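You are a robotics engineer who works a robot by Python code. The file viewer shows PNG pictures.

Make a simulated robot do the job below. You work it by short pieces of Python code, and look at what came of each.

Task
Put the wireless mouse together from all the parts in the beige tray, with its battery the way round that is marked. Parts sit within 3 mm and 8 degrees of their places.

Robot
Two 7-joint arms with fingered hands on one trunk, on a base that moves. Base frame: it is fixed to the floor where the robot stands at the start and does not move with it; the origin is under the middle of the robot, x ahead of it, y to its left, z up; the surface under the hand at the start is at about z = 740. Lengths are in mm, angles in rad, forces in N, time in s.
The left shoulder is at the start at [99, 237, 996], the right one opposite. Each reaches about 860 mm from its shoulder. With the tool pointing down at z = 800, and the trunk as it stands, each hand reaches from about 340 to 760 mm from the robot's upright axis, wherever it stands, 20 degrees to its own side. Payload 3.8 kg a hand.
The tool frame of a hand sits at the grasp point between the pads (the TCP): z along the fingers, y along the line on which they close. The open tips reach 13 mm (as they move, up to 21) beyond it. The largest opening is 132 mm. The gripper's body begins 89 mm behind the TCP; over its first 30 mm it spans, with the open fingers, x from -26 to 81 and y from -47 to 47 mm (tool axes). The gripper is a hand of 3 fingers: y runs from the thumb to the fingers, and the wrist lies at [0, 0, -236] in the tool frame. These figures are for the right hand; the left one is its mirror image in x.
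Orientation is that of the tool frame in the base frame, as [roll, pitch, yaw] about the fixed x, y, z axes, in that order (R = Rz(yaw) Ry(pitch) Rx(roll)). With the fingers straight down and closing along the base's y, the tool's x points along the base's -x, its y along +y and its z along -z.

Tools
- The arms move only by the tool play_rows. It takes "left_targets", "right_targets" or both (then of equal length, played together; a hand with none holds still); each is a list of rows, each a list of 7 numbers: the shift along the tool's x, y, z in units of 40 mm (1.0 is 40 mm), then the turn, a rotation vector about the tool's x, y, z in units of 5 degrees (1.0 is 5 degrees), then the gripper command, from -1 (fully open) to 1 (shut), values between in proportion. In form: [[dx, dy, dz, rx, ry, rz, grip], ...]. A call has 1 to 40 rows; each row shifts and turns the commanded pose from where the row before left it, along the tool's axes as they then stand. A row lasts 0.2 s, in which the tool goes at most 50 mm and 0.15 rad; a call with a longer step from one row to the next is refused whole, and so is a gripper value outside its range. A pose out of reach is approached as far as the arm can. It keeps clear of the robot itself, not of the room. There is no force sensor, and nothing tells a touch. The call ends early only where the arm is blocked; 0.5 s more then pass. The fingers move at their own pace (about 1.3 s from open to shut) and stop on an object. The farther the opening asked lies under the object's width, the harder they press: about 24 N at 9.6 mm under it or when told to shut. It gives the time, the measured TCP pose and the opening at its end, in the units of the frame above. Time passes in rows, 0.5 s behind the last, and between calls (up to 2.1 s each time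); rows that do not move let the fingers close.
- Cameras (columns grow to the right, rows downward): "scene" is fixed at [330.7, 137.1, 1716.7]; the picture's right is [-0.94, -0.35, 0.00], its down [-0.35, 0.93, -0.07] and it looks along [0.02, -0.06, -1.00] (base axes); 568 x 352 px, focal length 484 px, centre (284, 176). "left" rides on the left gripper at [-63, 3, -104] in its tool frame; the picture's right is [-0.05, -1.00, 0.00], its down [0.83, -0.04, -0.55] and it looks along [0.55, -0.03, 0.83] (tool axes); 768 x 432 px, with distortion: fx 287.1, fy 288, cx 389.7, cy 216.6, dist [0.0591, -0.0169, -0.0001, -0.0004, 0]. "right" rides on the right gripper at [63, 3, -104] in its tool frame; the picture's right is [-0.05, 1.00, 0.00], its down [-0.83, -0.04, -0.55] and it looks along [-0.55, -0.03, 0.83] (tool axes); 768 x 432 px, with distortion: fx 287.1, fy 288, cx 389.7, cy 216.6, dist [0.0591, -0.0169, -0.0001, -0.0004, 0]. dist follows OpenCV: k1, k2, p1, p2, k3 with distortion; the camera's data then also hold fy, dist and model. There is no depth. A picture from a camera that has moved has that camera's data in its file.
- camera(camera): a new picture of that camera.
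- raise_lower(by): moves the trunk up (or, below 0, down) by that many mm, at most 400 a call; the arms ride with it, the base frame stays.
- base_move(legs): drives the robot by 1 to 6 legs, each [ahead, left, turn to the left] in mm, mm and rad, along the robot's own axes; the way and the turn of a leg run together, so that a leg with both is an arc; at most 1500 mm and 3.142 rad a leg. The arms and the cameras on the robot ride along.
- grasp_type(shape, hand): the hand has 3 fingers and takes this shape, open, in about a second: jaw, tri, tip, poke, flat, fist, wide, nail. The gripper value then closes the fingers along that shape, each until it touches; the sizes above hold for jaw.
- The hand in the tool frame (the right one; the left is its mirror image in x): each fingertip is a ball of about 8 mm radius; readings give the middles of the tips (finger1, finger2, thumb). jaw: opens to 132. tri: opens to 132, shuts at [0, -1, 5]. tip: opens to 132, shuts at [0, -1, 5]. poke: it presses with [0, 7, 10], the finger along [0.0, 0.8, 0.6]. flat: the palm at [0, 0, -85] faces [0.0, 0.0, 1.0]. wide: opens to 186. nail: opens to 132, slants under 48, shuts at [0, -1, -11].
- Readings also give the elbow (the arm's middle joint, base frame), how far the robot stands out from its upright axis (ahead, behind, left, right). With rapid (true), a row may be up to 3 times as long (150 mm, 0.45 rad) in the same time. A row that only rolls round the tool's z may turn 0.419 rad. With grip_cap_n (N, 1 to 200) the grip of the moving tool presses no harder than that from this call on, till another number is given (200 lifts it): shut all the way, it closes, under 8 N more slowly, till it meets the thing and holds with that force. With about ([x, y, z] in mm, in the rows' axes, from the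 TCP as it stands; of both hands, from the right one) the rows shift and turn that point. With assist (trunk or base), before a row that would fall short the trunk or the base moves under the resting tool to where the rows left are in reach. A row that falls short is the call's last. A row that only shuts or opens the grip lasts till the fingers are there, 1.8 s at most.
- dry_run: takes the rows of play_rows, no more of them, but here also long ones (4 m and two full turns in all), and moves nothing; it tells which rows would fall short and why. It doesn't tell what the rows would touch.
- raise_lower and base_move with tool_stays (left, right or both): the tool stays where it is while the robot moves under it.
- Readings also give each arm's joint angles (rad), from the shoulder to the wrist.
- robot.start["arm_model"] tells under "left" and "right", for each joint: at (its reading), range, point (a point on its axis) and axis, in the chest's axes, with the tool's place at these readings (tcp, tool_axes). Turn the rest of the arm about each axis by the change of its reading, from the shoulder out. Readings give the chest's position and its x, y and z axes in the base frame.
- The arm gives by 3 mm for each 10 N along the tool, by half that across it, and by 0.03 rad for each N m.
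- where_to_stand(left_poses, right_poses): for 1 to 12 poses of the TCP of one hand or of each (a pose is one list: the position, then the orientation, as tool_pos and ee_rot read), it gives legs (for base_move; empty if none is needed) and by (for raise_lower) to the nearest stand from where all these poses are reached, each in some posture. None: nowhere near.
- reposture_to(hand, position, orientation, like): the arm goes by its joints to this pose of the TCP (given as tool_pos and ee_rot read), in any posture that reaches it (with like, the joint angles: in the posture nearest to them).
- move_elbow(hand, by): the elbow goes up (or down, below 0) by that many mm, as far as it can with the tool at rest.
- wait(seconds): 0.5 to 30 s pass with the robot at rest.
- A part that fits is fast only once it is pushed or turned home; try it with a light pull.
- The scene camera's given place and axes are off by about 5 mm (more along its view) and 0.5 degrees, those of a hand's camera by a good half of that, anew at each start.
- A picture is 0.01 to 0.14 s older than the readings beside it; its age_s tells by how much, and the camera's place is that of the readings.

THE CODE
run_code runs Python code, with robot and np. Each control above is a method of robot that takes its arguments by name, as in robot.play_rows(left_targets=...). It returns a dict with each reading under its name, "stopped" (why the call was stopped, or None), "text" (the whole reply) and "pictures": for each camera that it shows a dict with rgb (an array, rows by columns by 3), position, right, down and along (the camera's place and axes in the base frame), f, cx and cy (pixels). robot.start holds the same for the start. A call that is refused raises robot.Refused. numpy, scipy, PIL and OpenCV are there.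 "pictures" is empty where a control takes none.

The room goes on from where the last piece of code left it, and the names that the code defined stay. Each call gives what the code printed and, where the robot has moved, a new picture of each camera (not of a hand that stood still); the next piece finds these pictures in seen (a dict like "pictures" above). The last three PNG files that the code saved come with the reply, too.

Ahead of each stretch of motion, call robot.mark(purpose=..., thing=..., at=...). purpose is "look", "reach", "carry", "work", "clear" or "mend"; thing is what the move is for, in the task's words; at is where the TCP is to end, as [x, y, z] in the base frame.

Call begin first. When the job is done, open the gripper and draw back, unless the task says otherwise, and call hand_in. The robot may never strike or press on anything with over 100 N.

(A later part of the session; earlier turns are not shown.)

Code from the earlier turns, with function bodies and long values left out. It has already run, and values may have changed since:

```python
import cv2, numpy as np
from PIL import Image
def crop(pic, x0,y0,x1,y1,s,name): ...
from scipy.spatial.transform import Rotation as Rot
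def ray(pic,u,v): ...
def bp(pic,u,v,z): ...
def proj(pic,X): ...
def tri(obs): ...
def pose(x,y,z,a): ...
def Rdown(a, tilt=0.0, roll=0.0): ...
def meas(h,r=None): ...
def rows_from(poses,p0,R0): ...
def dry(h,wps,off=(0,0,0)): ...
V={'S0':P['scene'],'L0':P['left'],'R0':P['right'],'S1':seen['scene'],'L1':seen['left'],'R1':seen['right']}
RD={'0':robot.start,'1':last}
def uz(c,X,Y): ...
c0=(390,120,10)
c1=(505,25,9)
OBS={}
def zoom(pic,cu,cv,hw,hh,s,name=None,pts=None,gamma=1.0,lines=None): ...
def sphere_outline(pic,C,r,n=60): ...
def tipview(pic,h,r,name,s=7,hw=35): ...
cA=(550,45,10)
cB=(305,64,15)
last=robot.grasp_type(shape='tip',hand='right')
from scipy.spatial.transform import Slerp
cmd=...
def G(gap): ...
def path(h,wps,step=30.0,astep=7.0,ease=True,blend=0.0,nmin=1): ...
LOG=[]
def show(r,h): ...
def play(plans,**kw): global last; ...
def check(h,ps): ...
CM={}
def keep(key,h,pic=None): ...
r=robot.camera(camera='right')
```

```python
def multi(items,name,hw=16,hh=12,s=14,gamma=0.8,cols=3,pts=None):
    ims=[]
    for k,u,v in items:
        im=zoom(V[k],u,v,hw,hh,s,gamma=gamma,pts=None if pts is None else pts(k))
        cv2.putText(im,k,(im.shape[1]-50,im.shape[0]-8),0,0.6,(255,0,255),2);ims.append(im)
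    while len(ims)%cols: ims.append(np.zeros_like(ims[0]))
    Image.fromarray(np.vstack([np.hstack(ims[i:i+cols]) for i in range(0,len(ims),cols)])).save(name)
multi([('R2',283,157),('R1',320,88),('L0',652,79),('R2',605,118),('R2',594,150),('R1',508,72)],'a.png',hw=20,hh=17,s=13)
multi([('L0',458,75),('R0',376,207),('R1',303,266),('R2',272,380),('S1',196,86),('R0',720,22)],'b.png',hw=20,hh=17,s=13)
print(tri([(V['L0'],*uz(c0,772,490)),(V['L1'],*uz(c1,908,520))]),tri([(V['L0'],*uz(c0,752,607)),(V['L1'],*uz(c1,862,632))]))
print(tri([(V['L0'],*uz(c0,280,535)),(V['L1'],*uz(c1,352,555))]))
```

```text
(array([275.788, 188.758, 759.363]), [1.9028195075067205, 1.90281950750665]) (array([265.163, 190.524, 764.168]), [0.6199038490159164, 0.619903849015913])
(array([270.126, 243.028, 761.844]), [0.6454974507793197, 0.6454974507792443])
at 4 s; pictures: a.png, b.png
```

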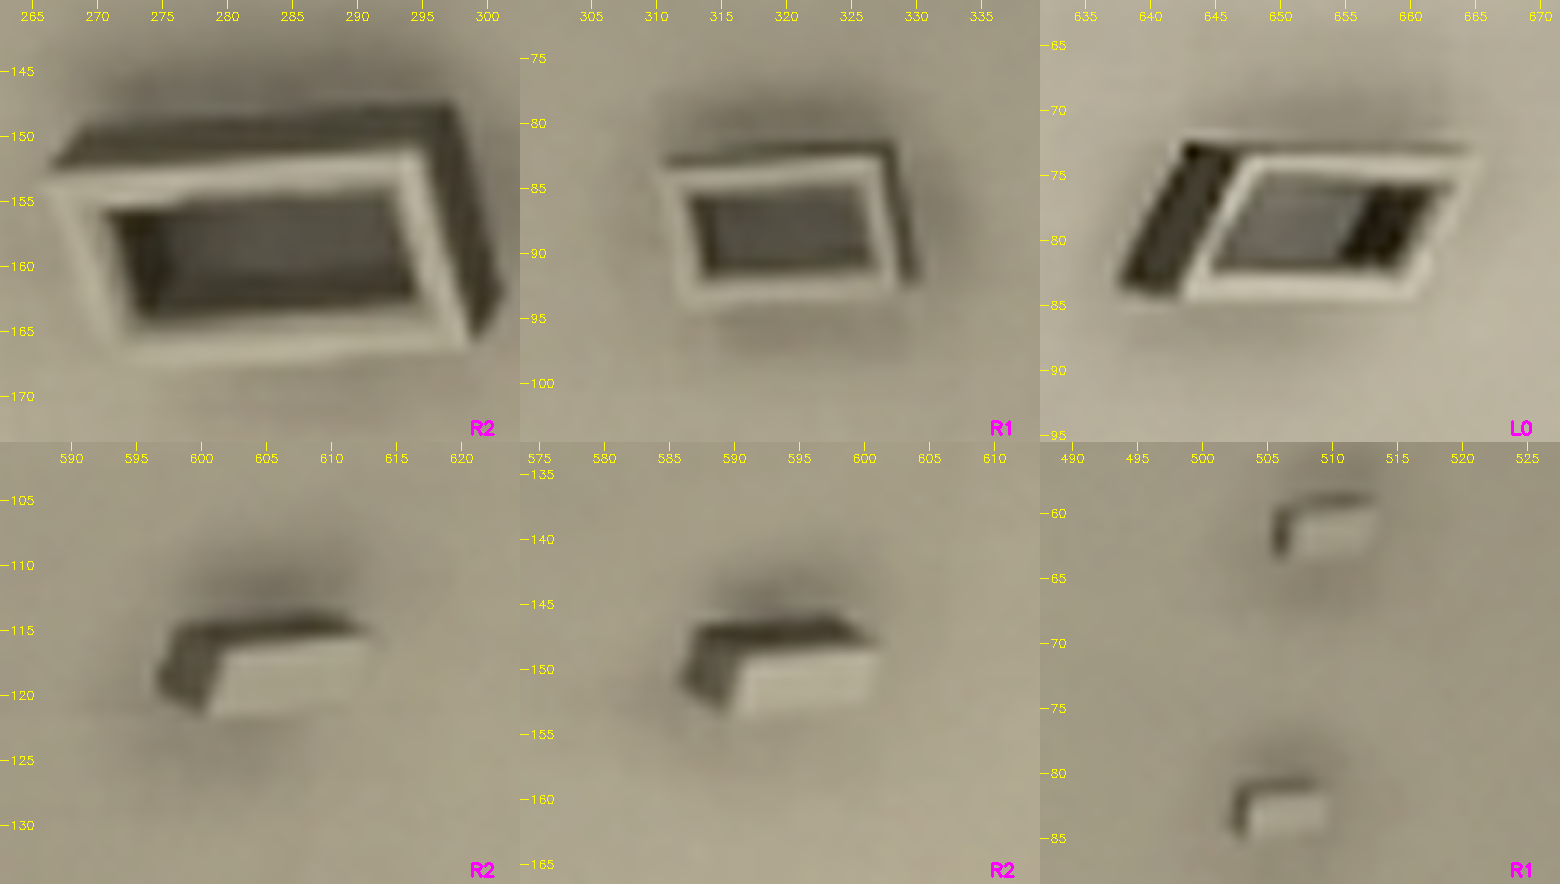

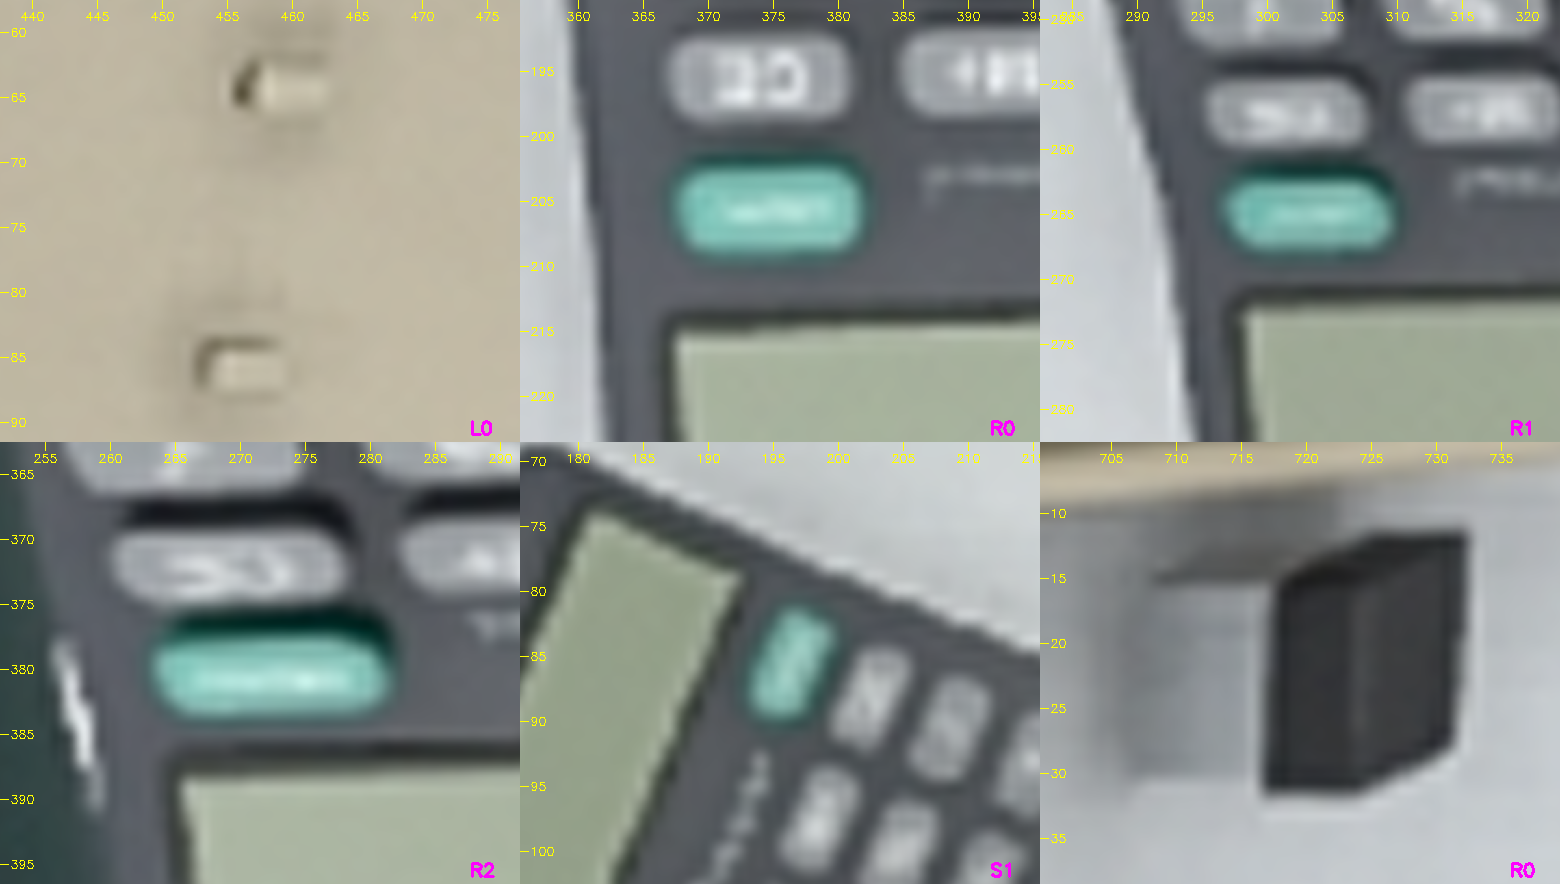

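```python
from scipy.optimize import least_squares
from scipy.ndimage import map_coordinates, gaussian_filter
def pk(k,cu,cv,ox,oy,X,Y,hw=20,hh=17,s=13): return uz((cu-hw,cv-hh,s),X-ox,Y-oy)
for n in ['st_pp','st_pm','st_mm','st_mp']: OBS.pop(n,None)
def add(n,k,uv): OBS.setdefault(n,{})[k]=uv
for n,a,b,c in [('si_mm',(102,209),(686,194),(1413,272)),('si_mp',(391,190),(862,183),(1208,271)),('si_pp',(420,303),(880,268),(1257,172)),('si_pm',(136,323),(703,281),(1453,186))]:
    add(n,'R2',pk(0,283,157,0,0,*a));add(n,'R1',pk(0,320,88,520,0,*b));add(n,'L0',pk(0,652,79,1040,0,*c))
add('post_n','R2',pk(0,605,118,0,442,290,678));add('post_f','R2',pk(0,594,150,520,442,805,682))
add('post_n','R1',pk(0,508,72,1040,442,1332,535));add('post_f','R1',pk(0,508,72,1040,442,1288,814))
add('post_n','L0',pk(0,458,75,0,0,250,371));add('post_f','L0',pk(0,458,75,0,0,292,89))
for n,a,b,c,d in [('gkey',(768,210),(1309,213),(272,676),(792,663)),('disp',(675,334),(1243,308),(180,779),(742,574))]:
    add(n,'R0',pk(0,376,207,520,0,*a));add(n,'R1',pk(0,303,266,1040,0,*b));add(n,'R2',pk(0,272,380,0,442,*c));add(n,'S1',pk(0,196,86,520,442,*d))
for n,a,b in [('rc_mm',(1362,578),(528,440)),('rc_mp',(1468,532),(738,378)),('rc_pp',(1455,748),(742,672)),('rc_pm',(1358,793),(545,735))]:
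    add(n,'R0',pk(0,720,22,1040,442,*a));add(n,'R2',uz((647,206,20),*b))
for n,a in dict(plus=(662,726),minus=(626,836),fk_fp=(661,605),fk_rp=(657,634),fk_fm=(701,617),fk_rm=(697,646),pcb_rp=(594,643),pcb_rm=(727,692),pcb_fp=(627,553)).items():
    add(n,'S1',uz((210,145,7),*a))
HAND={'R':'right','L':'left'}
def camR(pic):
    M=np.stack([pic['right'],pic['down'],pic['along']],1);U,_,Vt=np.linalg.svd(M);return Rot.from_matrix(U@Vt)
def rd(k): return RD[k] if k in RD else RD[k[1:]]
def nominal(h):
    ps=[];Rs=[]
    for k in V:
        if k[0]==h[0].upper():
            p,R=meas(h,rd(k));ps.append(R.inv().apply(V[k]['position']-p));Rs.append(R.inv()*camR(V[k]))
    return np.mean(ps,0),Rot.concatenate(Rs).mean(),np.array(ps)
for h in ['right','left']: print(h,nominal(h)[2])
# fingertip silhouettes
def tip_edges(key,idx,angs,search=9):
    h=HAND[key[0]];pic=V[key];r=rd(key);p,R=meas(h,r)
    C=p+R.apply(r[h+'_fingertips'][idx]);c=proj(pic,C)[0]
    ol=sphere_outline(pic,C,8,180);im=pic['rgb'].astype(float)
    ch=gaussian_filter(im[...,0],0.5)
    a=np.degrees(np.arctan2(-(ol[:,1]-c[1]),ol[:,0]-c[0]))%360
    out=[]
    for an in angs:
        q=ol[np.argmin(abs((a-an+180)%360-180))];n=(q-c)/np.linalg.norm(q-c)
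        t=np.arange(-search,search,0.1);pr=map_coordinates(ch,[q[1]+t*n[1],q[0]+t*n[0]],order=3)
        g=np.gradient(pr);out.append(q+t[np.argmax(g)]*n)
    return np.array(out)
TE={('R2',0):tip_edges('R2',0,range(85,236,10)),('R2',1):tip_edges('R2',1,range(125,236,10)),('R2',2):tip_edges('R2',2,range(-30,111,10)),
    ('R0',0):tip_edges('R0',0,range(80,191,10)),('R0',2):tip_edges('R0',2,range(0,111,10))}
ims=[]
for (k,i),e in TE.items():
    h='right';p,R=meas(h,rd(k));C=p+R.apply(rd(k)[h+'_fingertips'][i]);c=proj(V[k],C)[0]
    ims.append(zoom(V[k],*c,32,32,8,pts=e,lines=[(sphere_outline(V[k],C,8),(255,255,0))]))
ims.append(ims[0]*0)
Image.fromarray(np.vstack([np.hstack(ims[:3]),np.hstack(ims[3:])])).save('a.png')
```

```text
right [[  62.784    2.804 -104.784]
 [  64.171    4.493 -104.274]
 [  60.69     2.158 -103.62 ]]
left [[ -62.994    4.699 -103.26 ]
 [ -63.111    3.232 -105.342]]
at 4 s; pictures: a.png
```

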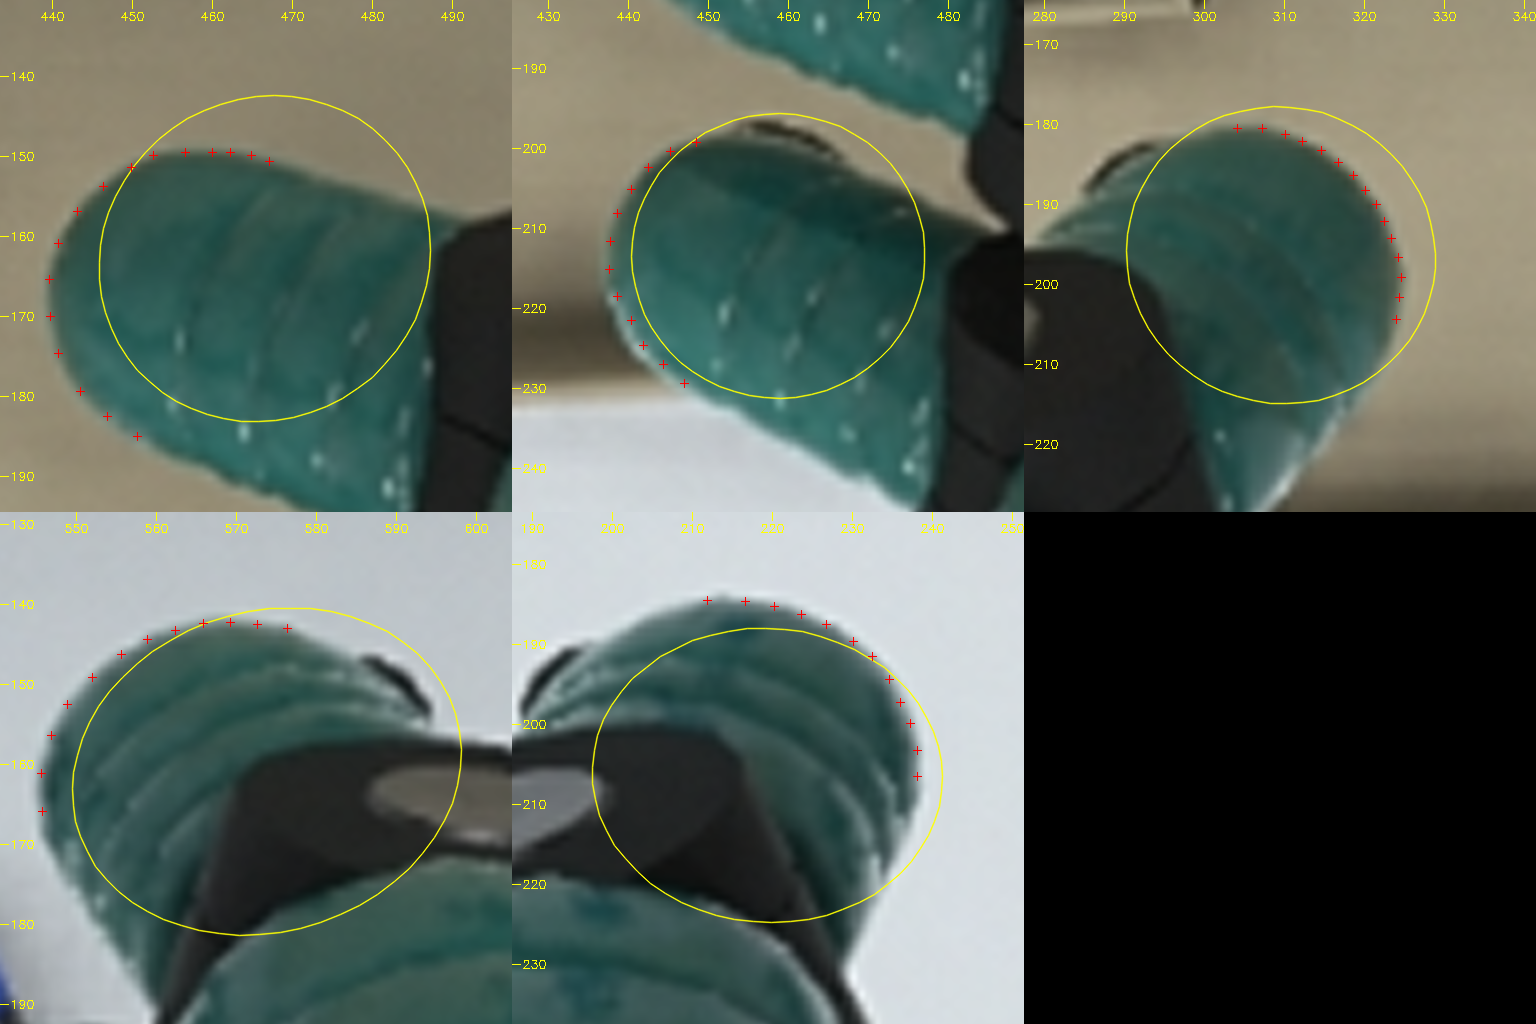

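```python
NOMP={'right':np.array([63.,3,-104]),'left':np.array([-63.,3,-104])}
def mkpic(k,pos,Rc):
    M=Rc.as_matrix() if isinstance(Rc,Rot) else Rc
    d=dict(V[k]);d.update(position=pos,right=M[:,0],down=M[:,1],along=M[:,2]);return d
def rod(v): return cv2.Rodrigues(np.array(v,float))[0]
EXTRA=[]   # functions of points dict -> residuals
MOUNT={};W={};X3={};TP={}
SWAY={'R1':1.5,'L1':1.5}
def BA(verbose=True):
    keys=[k for k in V if k[0] in 'RL' and (any(k in o for o in OBS.values()) or any(kk==k for kk,_ in TE))]
    names=[n for n in OBS if len(OBS[n])>=2]
    NR={h:nominal(h)[1].as_matrix() for h in NOMP}
    X0={n:X3[n] if n in X3 else tri([(W.get(k,V[k]),*uv) for k,uv in OBS[n].items()])[0] for n in names}
    tk=list(TE);o1=19;o2=o1+6*len(keys);o3=o2+3*len(tk)
    x0=np.r_[np.zeros(18),7.5,np.zeros(6*len(keys)),np.zeros(3*len(tk)),np.concatenate([X0[n] for n in names])]
    M0={k:(meas(HAND[k[0]],rd(k))[0],meas(HAND[k[0]],rd(k))[1].as_matrix()) for k in keys}
    CR={k:camR(V[k]).as_matrix() for k in keys+['S1']}
    byview={k:[n for n in names if k in OBS[n]] for k in keys+['S1']}
    UV={k:np.array([OBS[n][k] for n in byview[k]]) for k in byview}
    def rv(M): return 0.5*np.array([M[2,1]-M[1,2],M[0,2]-M[2,0],M[1,0]-M[0,1]])
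    def unpack(x):
        mo={'right':(NOMP['right']+x[0:3],NR['right']@rod(x[3:6]/1000)),'left':(NOMP['left']+x[6:9],NR['left']@rod(x[9:12]/1000))}
        pics={'S1':mkpic('S1',V['S1']['position']+x[12:15],CR['S1']@rod(x[15:18]/1000))};tp={}
        for i,k in enumerate(keys):
            d=x[o1+6*i:o1+6*i+6];p=M0[k][0]+d[:3];R=rod(d[3:]/1000)@M0[k][1];m=mo[HAND[k[0]]]
            pics[k]=mkpic(k,p+R@m[0],R@m[1]);tp[k]=(p,R)
        X={n:x[o3+3*j:o3+3*j+3] for j,n in enumerate(names)}
        return mo,pics,tp,X
    TR={t:np.array([ray(dict(V[t[0]],position=np.zeros(3),right=np.eye(3)[0],down=np.eye(3)[1],along=np.eye(3)[2]),*q)[1] for q in TE[t]]) for t in tk}
    def res(x,det=False):
        mo,pics,tp,X=unpack(x)
        r=[x[0:3]/2.2,x[3:6]/4.5,x[6:9]/2.2,x[9:12]/4.5,x[12:15]/np.array([4,4,10]),x[15:18]/8,[(x[18]-7.7)/0.4]]
        for i,k in enumerate(keys):
            d=x[o1+6*i:o1+6*i+6];h=HAND[k[0]];sw=SWAY.get(k,1);p,R=tp[k]
            r+=[d[:3]/(0.55*sw),d[3:]/(1.5*sw),(p+R@NOMP[h]-V[k]['position'])/(1.2*sw),rv(R@NR[h]@CR[k].T)*1000/(1.5*sw)]
        D={}
        for k in byview:
            if byview[k]:
                e=proj(pics[k],np.array([X[n] for n in byview[k]]))-UV[k];D[k]=e
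                e=e.ravel()/0.35;r.append(np.sign(e)*np.sqrt(2*4*(np.sqrt(1+e*e/4)-1)))
        for j,t in enumerate(tk):
            d=x[o2+3*j:o2+3*j+3];h=HAND[t[0][0]];m=mo[h]
            C=m[1].T@(np.array(rd(t[0])[h+'_fingertips'][t[1]])+d-m[0])
            dist=np.linalg.norm(np.cross(TR[t],C),axis=1)
            r+=[d/0.6,(dist-x[18])/0.5]
        for f in EXTRA: r.append(np.array(f(X)))
        return D if det else np.concatenate(r)
    s=least_squares(res,x0,method='lm',max_nfev=8000,xtol=1e-7,ftol=1e-7)
    mo,pics,tp,X=unpack(s.x);MOUNT.update(mo);W.update(pics);X3.update(X);TP.update(tp)
    sd=np.sqrt(np.diag(np.linalg.inv(s.jac.T@s.jac)))
    if verbose:
        print('cost',2*s.cost,'n',len(s.fun)-len(s.x));print('right',s.x[0:6],sd[0:6]);print('left',s.x[6:12],sd[6:12]);print('scene',s.x[12:18],'rtip',s.x[18])
        for i,k in enumerate(keys): print(k,s.x[o1+6*i:o1+6*i+6].round(1),end='; ')
        print()
        D=res(s.x,True)
        for k in D:
            for n,e in zip(byview[k],D[k]):
                if np.linalg.norm(e)>0.8: print('  big',k,n,e.round(1))
        if verbose is True:
            for j,n in enumerate(names): print(n,X[n].round(1),sd[o3+3*j:o3+3*j+3].round(1))
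import time;t0=time.time();BA();print(time.time()-t0)
```

```text
cost 58.78008795962137 n 160
right [-0.793  1.116 -1.978  4.091  0.409 -0.765] [0.55  0.547 0.712 3.147 3.239 2.488]
left [ 2.688  0.879  0.594 -2.057 -0.58  -1.514] [1.359 1.41  1.542 3.829 3.324 3.086]
scene [ 0.267  0.655  5.845 -2.631 -2.328 -4.711] rtip 7.590124233425563
L0 [-0.2  0.5 -0.3 -0.1  0.3  0.5]; R0 [-0.2  0.1  0.  -0.7  0.5  0.2]; L1 [ 0.  -0.3  0.6 -0.4 -0.3 -0.5]; R1 [-1.   0.9  1.   1.  -0.1 -0.3]; R2 [ 1.1 -0.6 -0.4  0.1  0.1 -0.2]; 
pcb_rp [292.1 186.4 751.5] [1.1 1.3 2.4]
pcb_fp [292.7 159.  751.4] [1.  1.4 2.4]
pcb_rm [251.9 185.3 751. ] [1.2 1.4 2.5]
plus [265.7 201.2 751.1] [1.2 1.3 2.5]
minus [264.5 234.5 750.8] [1.2 1.3 2.6]
so_rp [291.  222.1 757.5] [1.1 1.2 2.5]
so_fp [291.6 206.4 758.5] [1.1 1.3 2.4]
so_fm [283.2 206.3 758.9] [1.1 1.3 2.5]
so_rm [282.7 222.2 758.5] [1.1 1.3 2.5]
fk_rp [278.3 176.3 769.9] [1.1 1.3 2.3]
fk_fp [278.8 168.6 771.1] [1.1 1.3 2.3]
fk_rm [266.3 175.9 769.8] [1.1 1.3 2.3]
fk_fm [266.8 168.  770.5] [1.1 1.4 2.3]
si_mm [363.4  28.3 750.7] [0.8 0.8 1.6]
si_mp [363.1  41.3 749.9] [0.8 0.7 1.6]
si_pp [369.1  40.8 748.7] [0.8 0.7 1.6]
si_pm [369.   28.2 750.2] [0.8 0.8 1.6]
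post_n [353.3 214.4 749.1] [0.7 0.8 1.4]
post_f [371.2 214.8 748.9] [0.8 0.8 1.4]
gkey [584.7 -26.7 761.1] [1.2 0.9 1.4]
disp [597.1 -36.5 761.8] [1.2 0.9 1.5]
rc_mm [421.3 272.3 757.9] [1.1 1.3 1.5]
rc_mp [419.1 277.5 757.9] [1.1 1.3 1.6]
rc_pp [430.8 283.  758.1] [1.1 1.3 1.6]
rc_pm [432.9 277.9 758.4] [1.1 1.3 1.5]
2.8415987491607666
at 4 s; pictures: none, as the robot has not moved
```

```python
def unit(v): v=np.array(v,float);return v/np.linalg.norm(v)
def circle(C,a,r,n=120):
    a=unit(a);e1=unit(np.cross(a,[0.01,0.02,1]));e2=np.cross(a,e1);t=np.linspace(0,2*np.pi,n)
    return np.array(C)+r*(np.outer(np.cos(t),e1)+np.outer(np.sin(t),e2))
def dpoly(q,poly):
    A=poly[:-1];B=poly[1:];d=B-A;out=[]
    for p in np.atleast_2d(q):
        t=np.clip(((p-A)*d).sum(1)/((d*d).sum(1)+1e-12),0,1);e=p-(A+t[:,None]*d);n=np.linalg.norm(e,axis=1);i=np.argmin(n)
        out.append(n[i]*np.sign(d[i,0]*e[i,1]-d[i,1]*e[i,0]))
    return np.array(out)
def U(c,l): return np.array([uz(c,*q) for q in l])
def axis(h,e=0): h,e=np.radians([h,e]);return np.array([np.cos(h)*np.cos(e),np.sin(h)*np.cos(e),np.sin(e)])
wobs=[('R2',-1,U((364,132,20),[(163,490),(200,420),(270,370),(370,328),(850,300),(980,350),(1047,450),(220,570),(380,598),(550,607),(800,585),(950,535)])),
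('R2',1,U((364,132,20),[(180,705),(280,795),(400,845),(720,852),(850,820),(960,765),(1040,690)])),
('R1',-1,U((305,64,15),[(1040,275),(1100,255),(1380,242),(1415,262),(1060,300),(1150,310),(1280,300),(1390,282)])),
('R1',1,U((305,64,15),[(1045,400),(1130,432),(1270,420),(1400,388)])),
('L0',-1,U((550,45,10),[(235,390),(330,408),(450,418),(520,408)])),('L0',1,U((550,45,10),[(300,312),(400,322),(500,325),(568,325)]))]
def wres(x): return np.concatenate([dpoly(q,proj(W[k],circle(x[:3]+s*x[5]/2*axis(x[3]),axis(x[3]),x[4]))) for k,s,q in wobs])
s=least_squares(wres,[366,97,757,0,12,7],loss='soft_l1',f_scale=0.4);print(s.x,np.std(s.fun));WH=s.x
def wheel_lines(pic,C,a,r=None,w=None,al=10):
    r=r or WH[4];w=w or WH[5];a=unit(a);C=np.array(C)
    return [proj(pic,circle(C+s*w/2*a,a,r)) for s in (-1,1)]+[(proj(pic,circle(C+s*al*a,a,1.5)),(0,255,0)) for s in (-1,1)]
ims=[zoom(W[k],*proj(W[k],WH[:3])[0],26,24,10,gamma=0.75,lines=wheel_lines(W[k],WH[:3],axis(WH[3]))) for k in ['R2','R1','L0']]
Image.fromarray(np.hstack(ims)).save('a.png')
c=(364,132,20)
def onplane(pic,uv,P0,n):
    o,d=ray(pic,*uv);return o+d*((np.array(P0)-o)@n)/(d@n)
for n,q in dict(botL=(420,98),botR=(760,78),topL=(405,335),topR=(790,305)).items(): print(n,[onplane(W['R2'],uz(c,*q),WH[:3]-o*axis(WH[3]),axis(WH[3])).round(1) for o in (7.5,8.5)])
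print(tri([(W['L0'],*uz(c0,752,607)),(W['L1'],*uz(c1,862,632))]))
```

```text
[364.859  99.802 760.498   0.929  11.944   6.681] 0.3089892193480874
botL [array([357.4,  94.8, 743.5]), array([356.4,  94.9, 746.6])]
botR [array([357.3, 104.7, 743.8]), array([356.3, 104.6, 746.9])]
topL [array([357.4,  94.7, 762.8]), array([356.4,  94.8, 765.5])]
topR [array([357.3, 104.9, 762.4]), array([356.3, 104.8, 765.2])]
(array([261.696, 190.61 , 763.122]), [0.23802097357464114, 0.2380209735747445])
at 4 s; pictures: a.png
```

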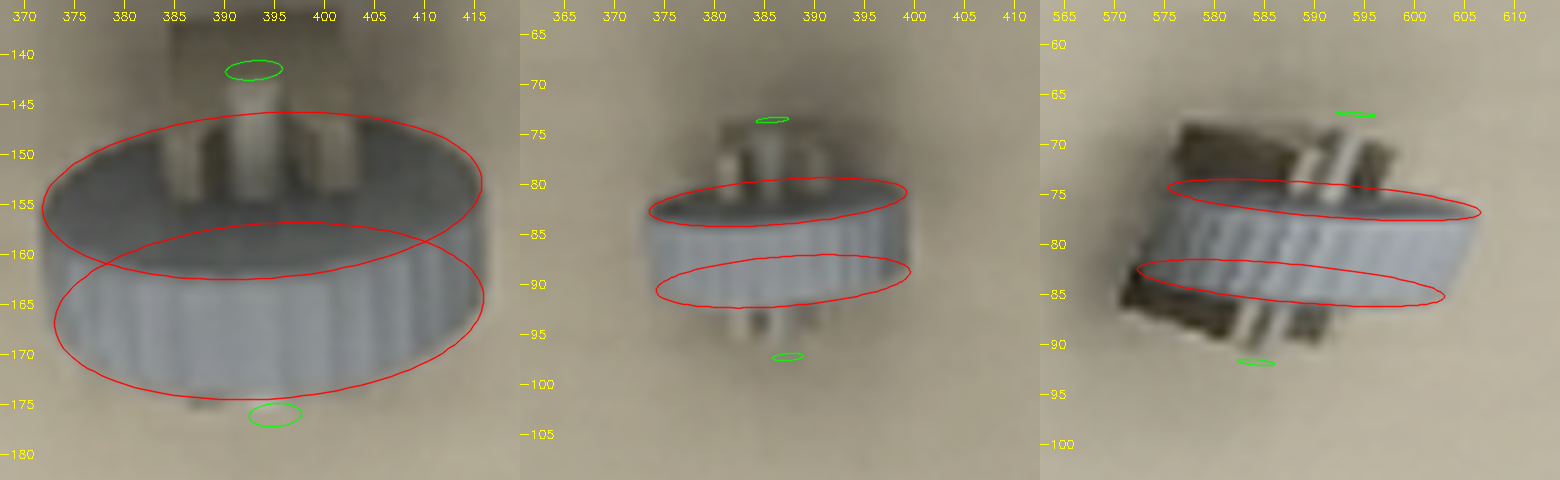

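```python
def Rz(a): return Rot.from_euler('z',a,degrees=True)
def Rx(a): return Rot.from_euler('x',a,degrees=True)
def Ry(a): return Rot.from_euler('y',a,degrees=True)
RW=Rz(1.0)*Rx(15)*Rdown(162.8)
pinch=np.array([6,-1.5,5.4])
pg=WH[:3]-RW.apply(pinch+[0,0,1.2])
pre=pg+np.array([0,0,20])
ps=path('right',[(pre,RW,G(29))],step=12,astep=6)
print(pg,len(ps),check('right',ps))
robot.mark(purpose='reach',thing='scroll wheel',at=pg.round(1).tolist())
r=play({'right':ps})
```

```text
[371.069  97.873 766.785] 5 every row is in reach
right fingertips at the last pose, as now bent (base frame): [[369.0, 129.0, 790.0], [392.0, 123.0, 789.0], [362.0, 65.0, 773.0]]
right t 5.7 stopped None pos [371.2  97.  787. ] cmd [371.07  97.87 786.78] d [ 0.1 -0.9  0.2] rot err(deg, base) [ 0.03 -0.1  -0.03]
  gap 28.6 tips [[12.3, 21.7, 4.5], [-11.8, 22.5, 5.6], [-0.4, -22.9, 3.8]] q [1.876, 0.901, -1.105, 1.951, 1.562, -1.431, 0.175]
at 6 s; pictures: scene, right
```

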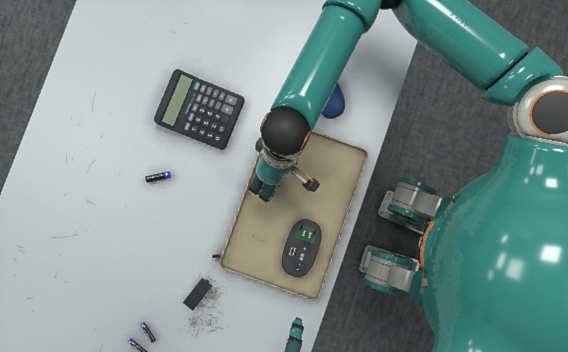

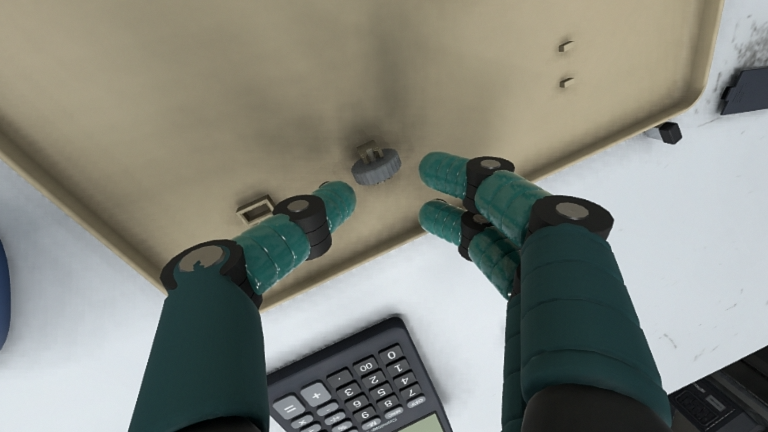

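```python
def predview(k):
    h=HAND[k[0]];p,R=meas(h,rd(k));m=MOUNT[h];R=R.as_matrix()
    W[k]=mkpic(k,p+R@m[0],R@m[1]);TP[k]=(p,R);return W[k]
keep('R3','right');predview('R3')
PAN={}
def panels(k,centres,name,hw=20,hh=17,s=13,gamma=0.75,cols=3,lines=None,marks=True):
    ims=[];PAN[name]=[]
    vis=[n for n in X3 if (X3[n]-W[k]['position'])@W[k]['along']>20]
    allp=proj(W[k],np.array([X3[n] for n in vis]))
    for i,c in enumerate(centres):
        u,v=np.round(proj(W[k],X3[c] if isinstance(c,str) else c)[0]).astype(int) if (isinstance(c,str) or len(c)==3) else c
        ims.append(zoom(W[k],u,v,hw,hh,s,gamma=gamma,pts=allp if marks else None,lines=lines));PAN[name].append((u-hw,v-hh,s,2*hw*s,2*hh*s,cols))
    while len(ims)%cols: ims.append(np.zeros_like(ims[0]))
    Image.fromarray(np.vstack([np.hstack(ims[i:i+cols]) for i in range(0,len(ims),cols)])).save(name)
def pp(name,X,Y):
    _,_,s,w,h,cols=PAN[name][0];i=int(Y//h)*cols+int(X//w);x0,y0=PAN[name][i][:2]
    return uz((x0,y0,s),X%w,Y%h)
panels('R3',[(256,209),'post_n','post_f',(670,132),(315,411),WH[:3]],'a.png',hw=26,hh=22,s=10,lines=wheel_lines(W['R3'],WH[:3],axis(WH[3]),al=9))
TE[('R3',0)]=tip_edges('R3',0,range(95,226,10));TE[('R3',1)]=tip_edges('R3',1,range(135,226,10));TE[('R3',2)]=tip_edges('R3',2,range(-30,101,10))
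zoom(W['R3'],385,190,75,55,8,'b.png',pts=np.vstack([TE[('R3',i)] for i in range(3)]),gamma=0.7)
```

```text
b.png crop (310, 135, 8)
at 6 s; pictures: a.png, b.png
```

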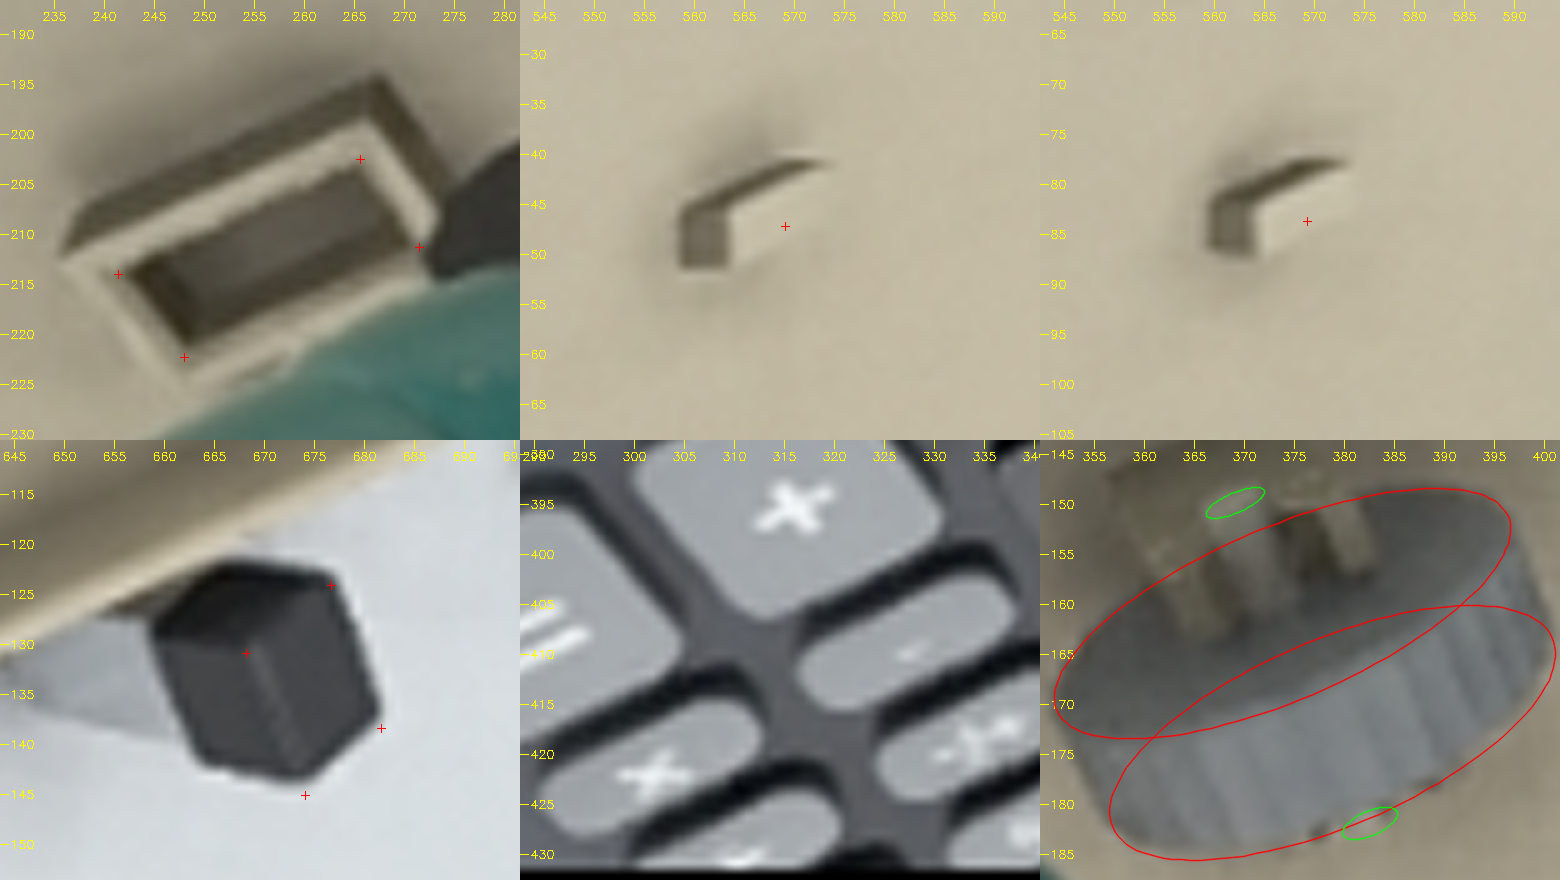

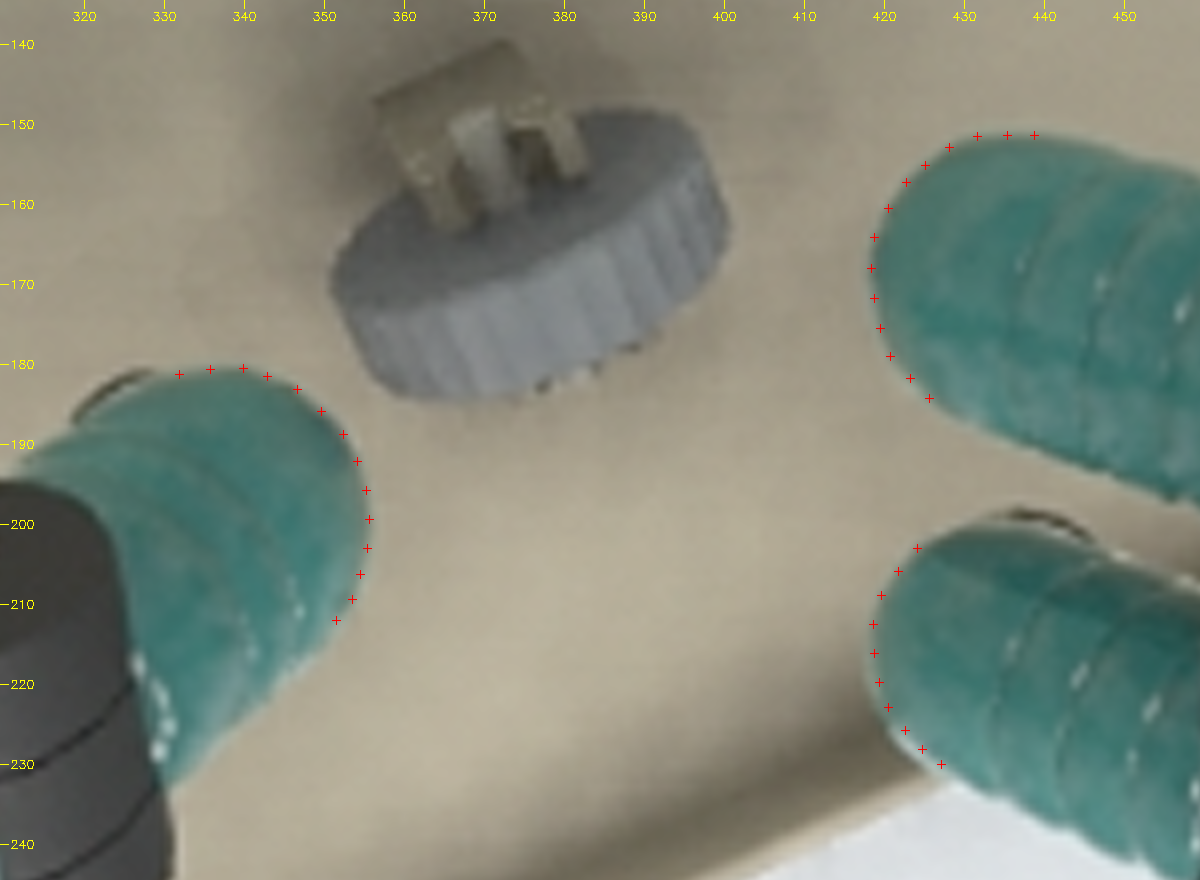

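```python
def picks(k,name,d):
    for n,q in d.items(): add(n,k,pp(name,*q))
picks('R3','a.png',dict(si_mm=(126,272),si_mp=(364,156),si_pm=(190,350),post_n=(781,217),post_f=(1303,212),rc_mm=(247,642),rc_mp=(334,572),rc_pp=(383,717),rc_pm=(303,786)))
BA(verbose=1)
cb=(310,135,8)
wobs+=[('R3',-1,U(cb,[(331,280),(345,245),(385,207),(600,113),(650,108),(690,122),(370,312),(440,303),(520,278),(600,238),(670,183)])),('R3',1,U(cb,[(380,385),(420,401),(500,400),(680,315),(720,265),(730,225)]))]
s=least_squares(wres,WH,loss='soft_l1',f_scale=0.4);print(s.x,np.std(s.fun));WH=s.x
pinch=np.array([6,-0.5,4.7])
p,R=TP['R3'];print('tool now',p)
delta=WH[:3]-(p+R@(pinch+[0,0,1.2]));print('delta',delta)
pg=cmd['right'][0]+delta
robot.mark(purpose='reach',thing='scroll wheel',at=pg.round(1).tolist())
ps=path('right',[(pg+[0,0,12],None,None),(pg,None,None)],step=8)
ps+=[(pg,RW,cmd['right'][2]),(pg,RW,G(14))]
r=play({'right':ps},grip_cap_n=12)
```

```text
cost 80.73714055375261 n 222
right [-0.399  0.964 -2.041  2.681  1.555 -1.201] [0.495 0.467 0.661 2.781 2.978 2.332]
left [ 2.63   1.481  0.253 -2.057 -0.613 -1.968] [1.322 1.342 1.511 3.809 3.301 3.05 ]
scene [ 0.271  0.8    6.697 -3.025 -2.565 -4.421] rtip 7.761854828642346
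L0 [-0.1  0.5 -0.3 -0.1  0.3  0.5]; R0 [-0.2  0.1  0.1 -1.   0.7  0.6]; L1 [ 0.  -0.3  0.6 -0.4 -0.2 -0.5]; R1 [-1.1  1.   0.9  0.7  0.3 -0.2]; R2 [ 1.1 -0.5 -0.6 -0.1  0.1  0.1]; R3 [ 0.2 -0.1  0.   0.6 -0.6 -1. ]; 
[364.95   99.939 760.141   1.267  11.958   6.682] 0.31513806237254205
tool now [371.367  96.907 787.032]
delta [ -0.507   0.34  -21.517]
right t 7.9 stopped None pos [371.7  98.2 764.8] cmd [370.56  98.21 765.27] d [ 1.1 -0.  -0.5] rot err(deg, base) [ 0.02 -0.16 -0.03]
  gap 18.6 tips [[12.3, 18.5, 4.1], [-11.7, 7.5, 2.3], [0.4, -14.5, 2.7]] q [1.841, 0.887, -1.126, 1.948, 1.518, -1.405, 0.169]
at 8 s; pictures: scene, right
```

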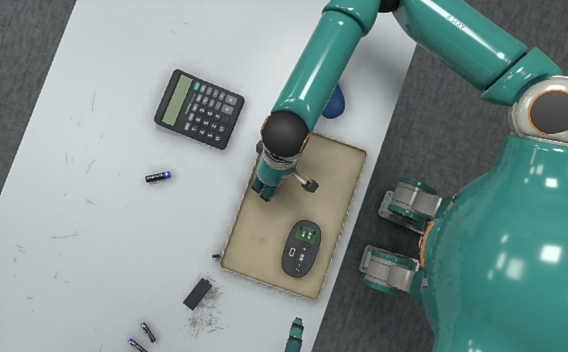

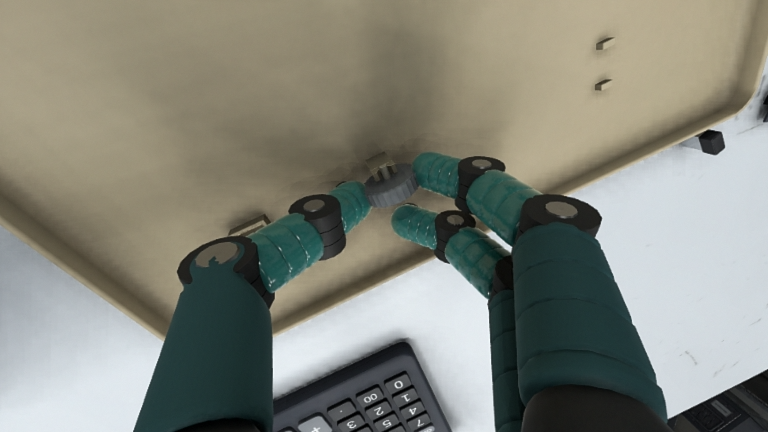

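```python
keep('R4','right');predview('R4');V['S4']=seen['scene']
p,R=TP['R4'];T=[p+R@t for t in last['right_fingertips']]
print(np.array(T))
zoom(W['R4'],390,190,70,55,11,'a.png',gamma=0.6)
zoom(W['R4'],390,190,70,55,9,'b.png',gamma=0.6,lines=wheel_lines(W['R4'],WH[:3],axis(WH[3]),al=9)+[(sphere_outline(W['R4'],c,8),(255,255,0)) for c in T])
panels('R4',['post_n','post_f','rc_mm'],'c.png',hw=26,hh=22,s=10)
a=V['S1']['rgb'].astype(np.float32).mean(2);b=V['S4']['rgb'].astype(np.float32).mean(2)
for nm,(x0,y0,x1,y1) in dict(mouse=(275,212,330,285),corner=(295,275,335,310),calc=(155,70,215,135)).items():
    M=np.eye(2,3,dtype=np.float32);cc,M=cv2.findTransformECC(a[y0:y1,x0:x1],b[y0:y1,x0:x1],M,cv2.MOTION_TRANSLATION);print(nm,cc,M[:,2])
```

```text
[[365.052 119.735 766.342]
 [385.026 102.6   763.575]
 [367.26   85.558 758.622]]
a.png crop (320, 135, 11)
b.png crop (320, 135, 9)
mouse 0.9439287448844281 [0.104 0.446]
corner 0.9751847608838685 [-0.224  0.677]
calc 0.9971577055527442 [ 0.026 -0.061]
at 8 s; pictures: a.png, b.png, c.png
```

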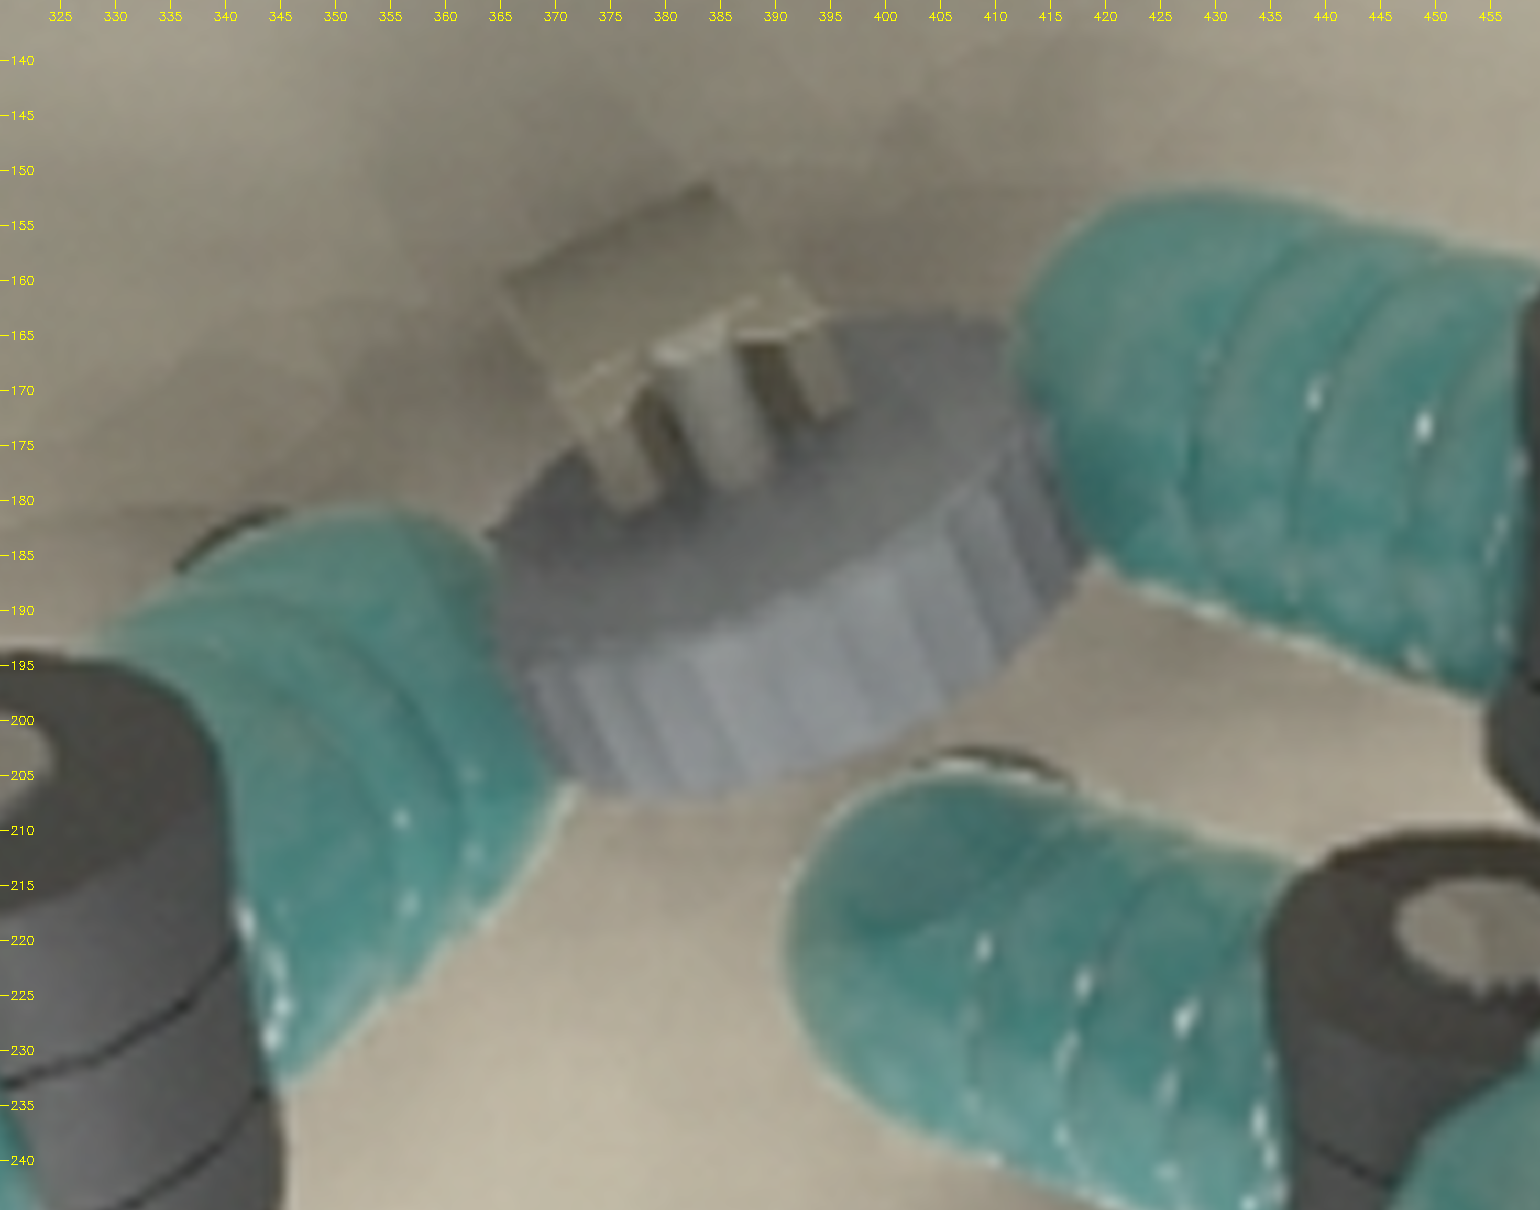

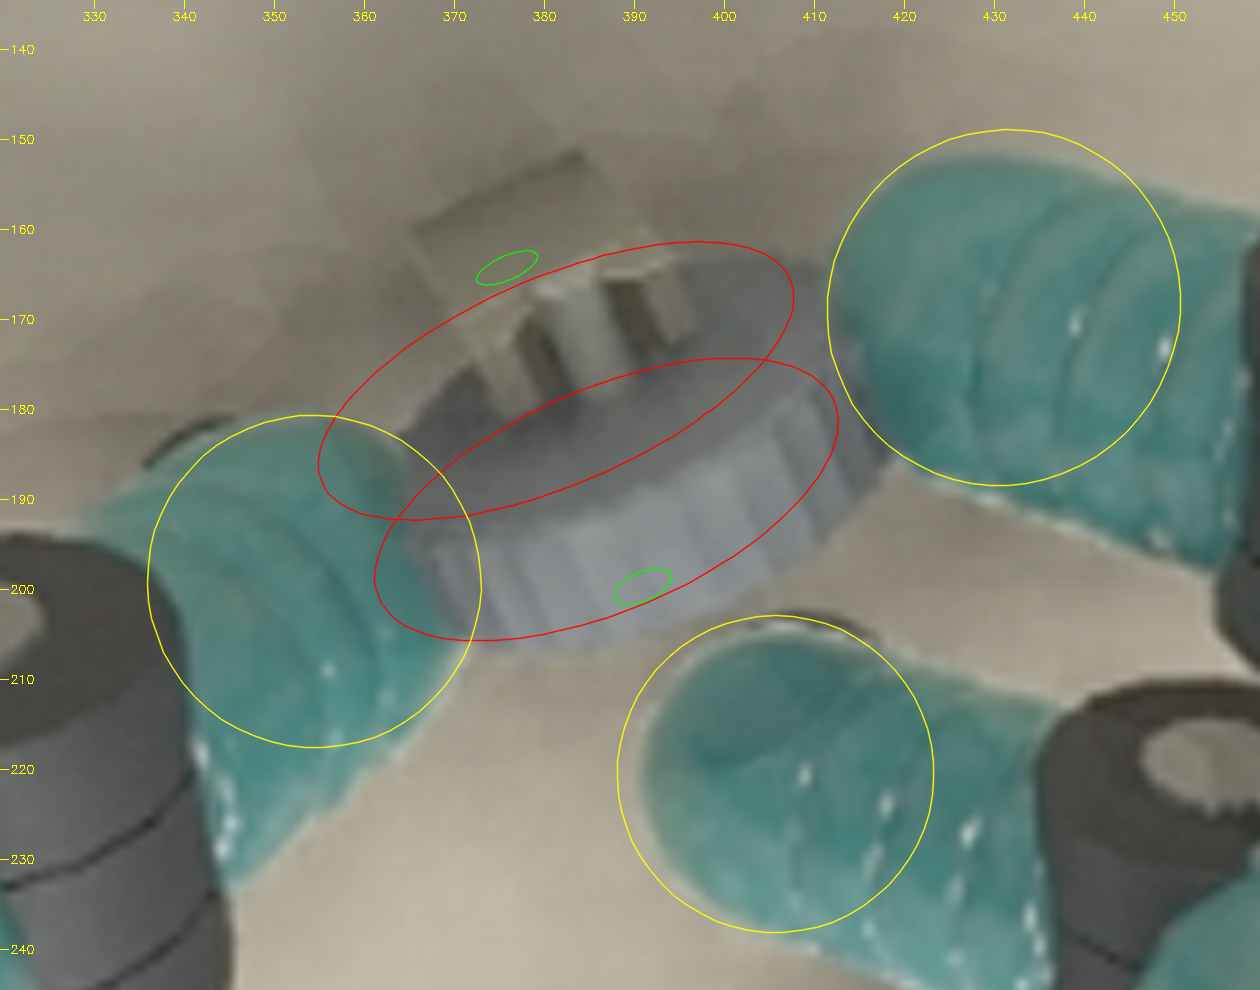

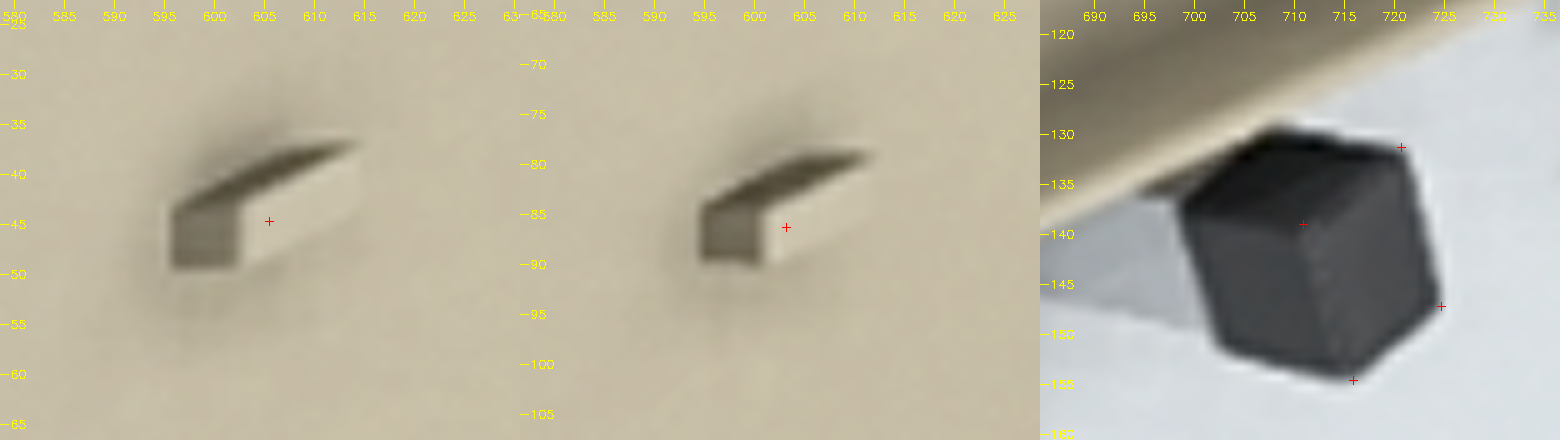

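```python
p0=cmd['right'][0].copy()
robot.mark(purpose='carry',thing='scroll wheel',at=[278,172,775])
ps=[(p0+[0,0,dz],RW,G(14)) for dz in (4,11,20,28)]
r=play({'right':ps})
```

```text
right t 9.2 stopped None pos [370.1  96.9 793.1] cmd [370.56  98.21 793.27] d [-0.5 -1.3 -0.2] rot err(deg, base) [ 0.02 -0.16 -0.03]
  gap 18.3 tips [[12.3, 18.5, 4.1], [-12.1, 10.8, 2.7], [-0.4, -15.5, 3.1]] q [1.883, 0.899, -1.089, 1.953, 1.573, -1.447, 0.176]
at 9 s; pictures: scene, right
```

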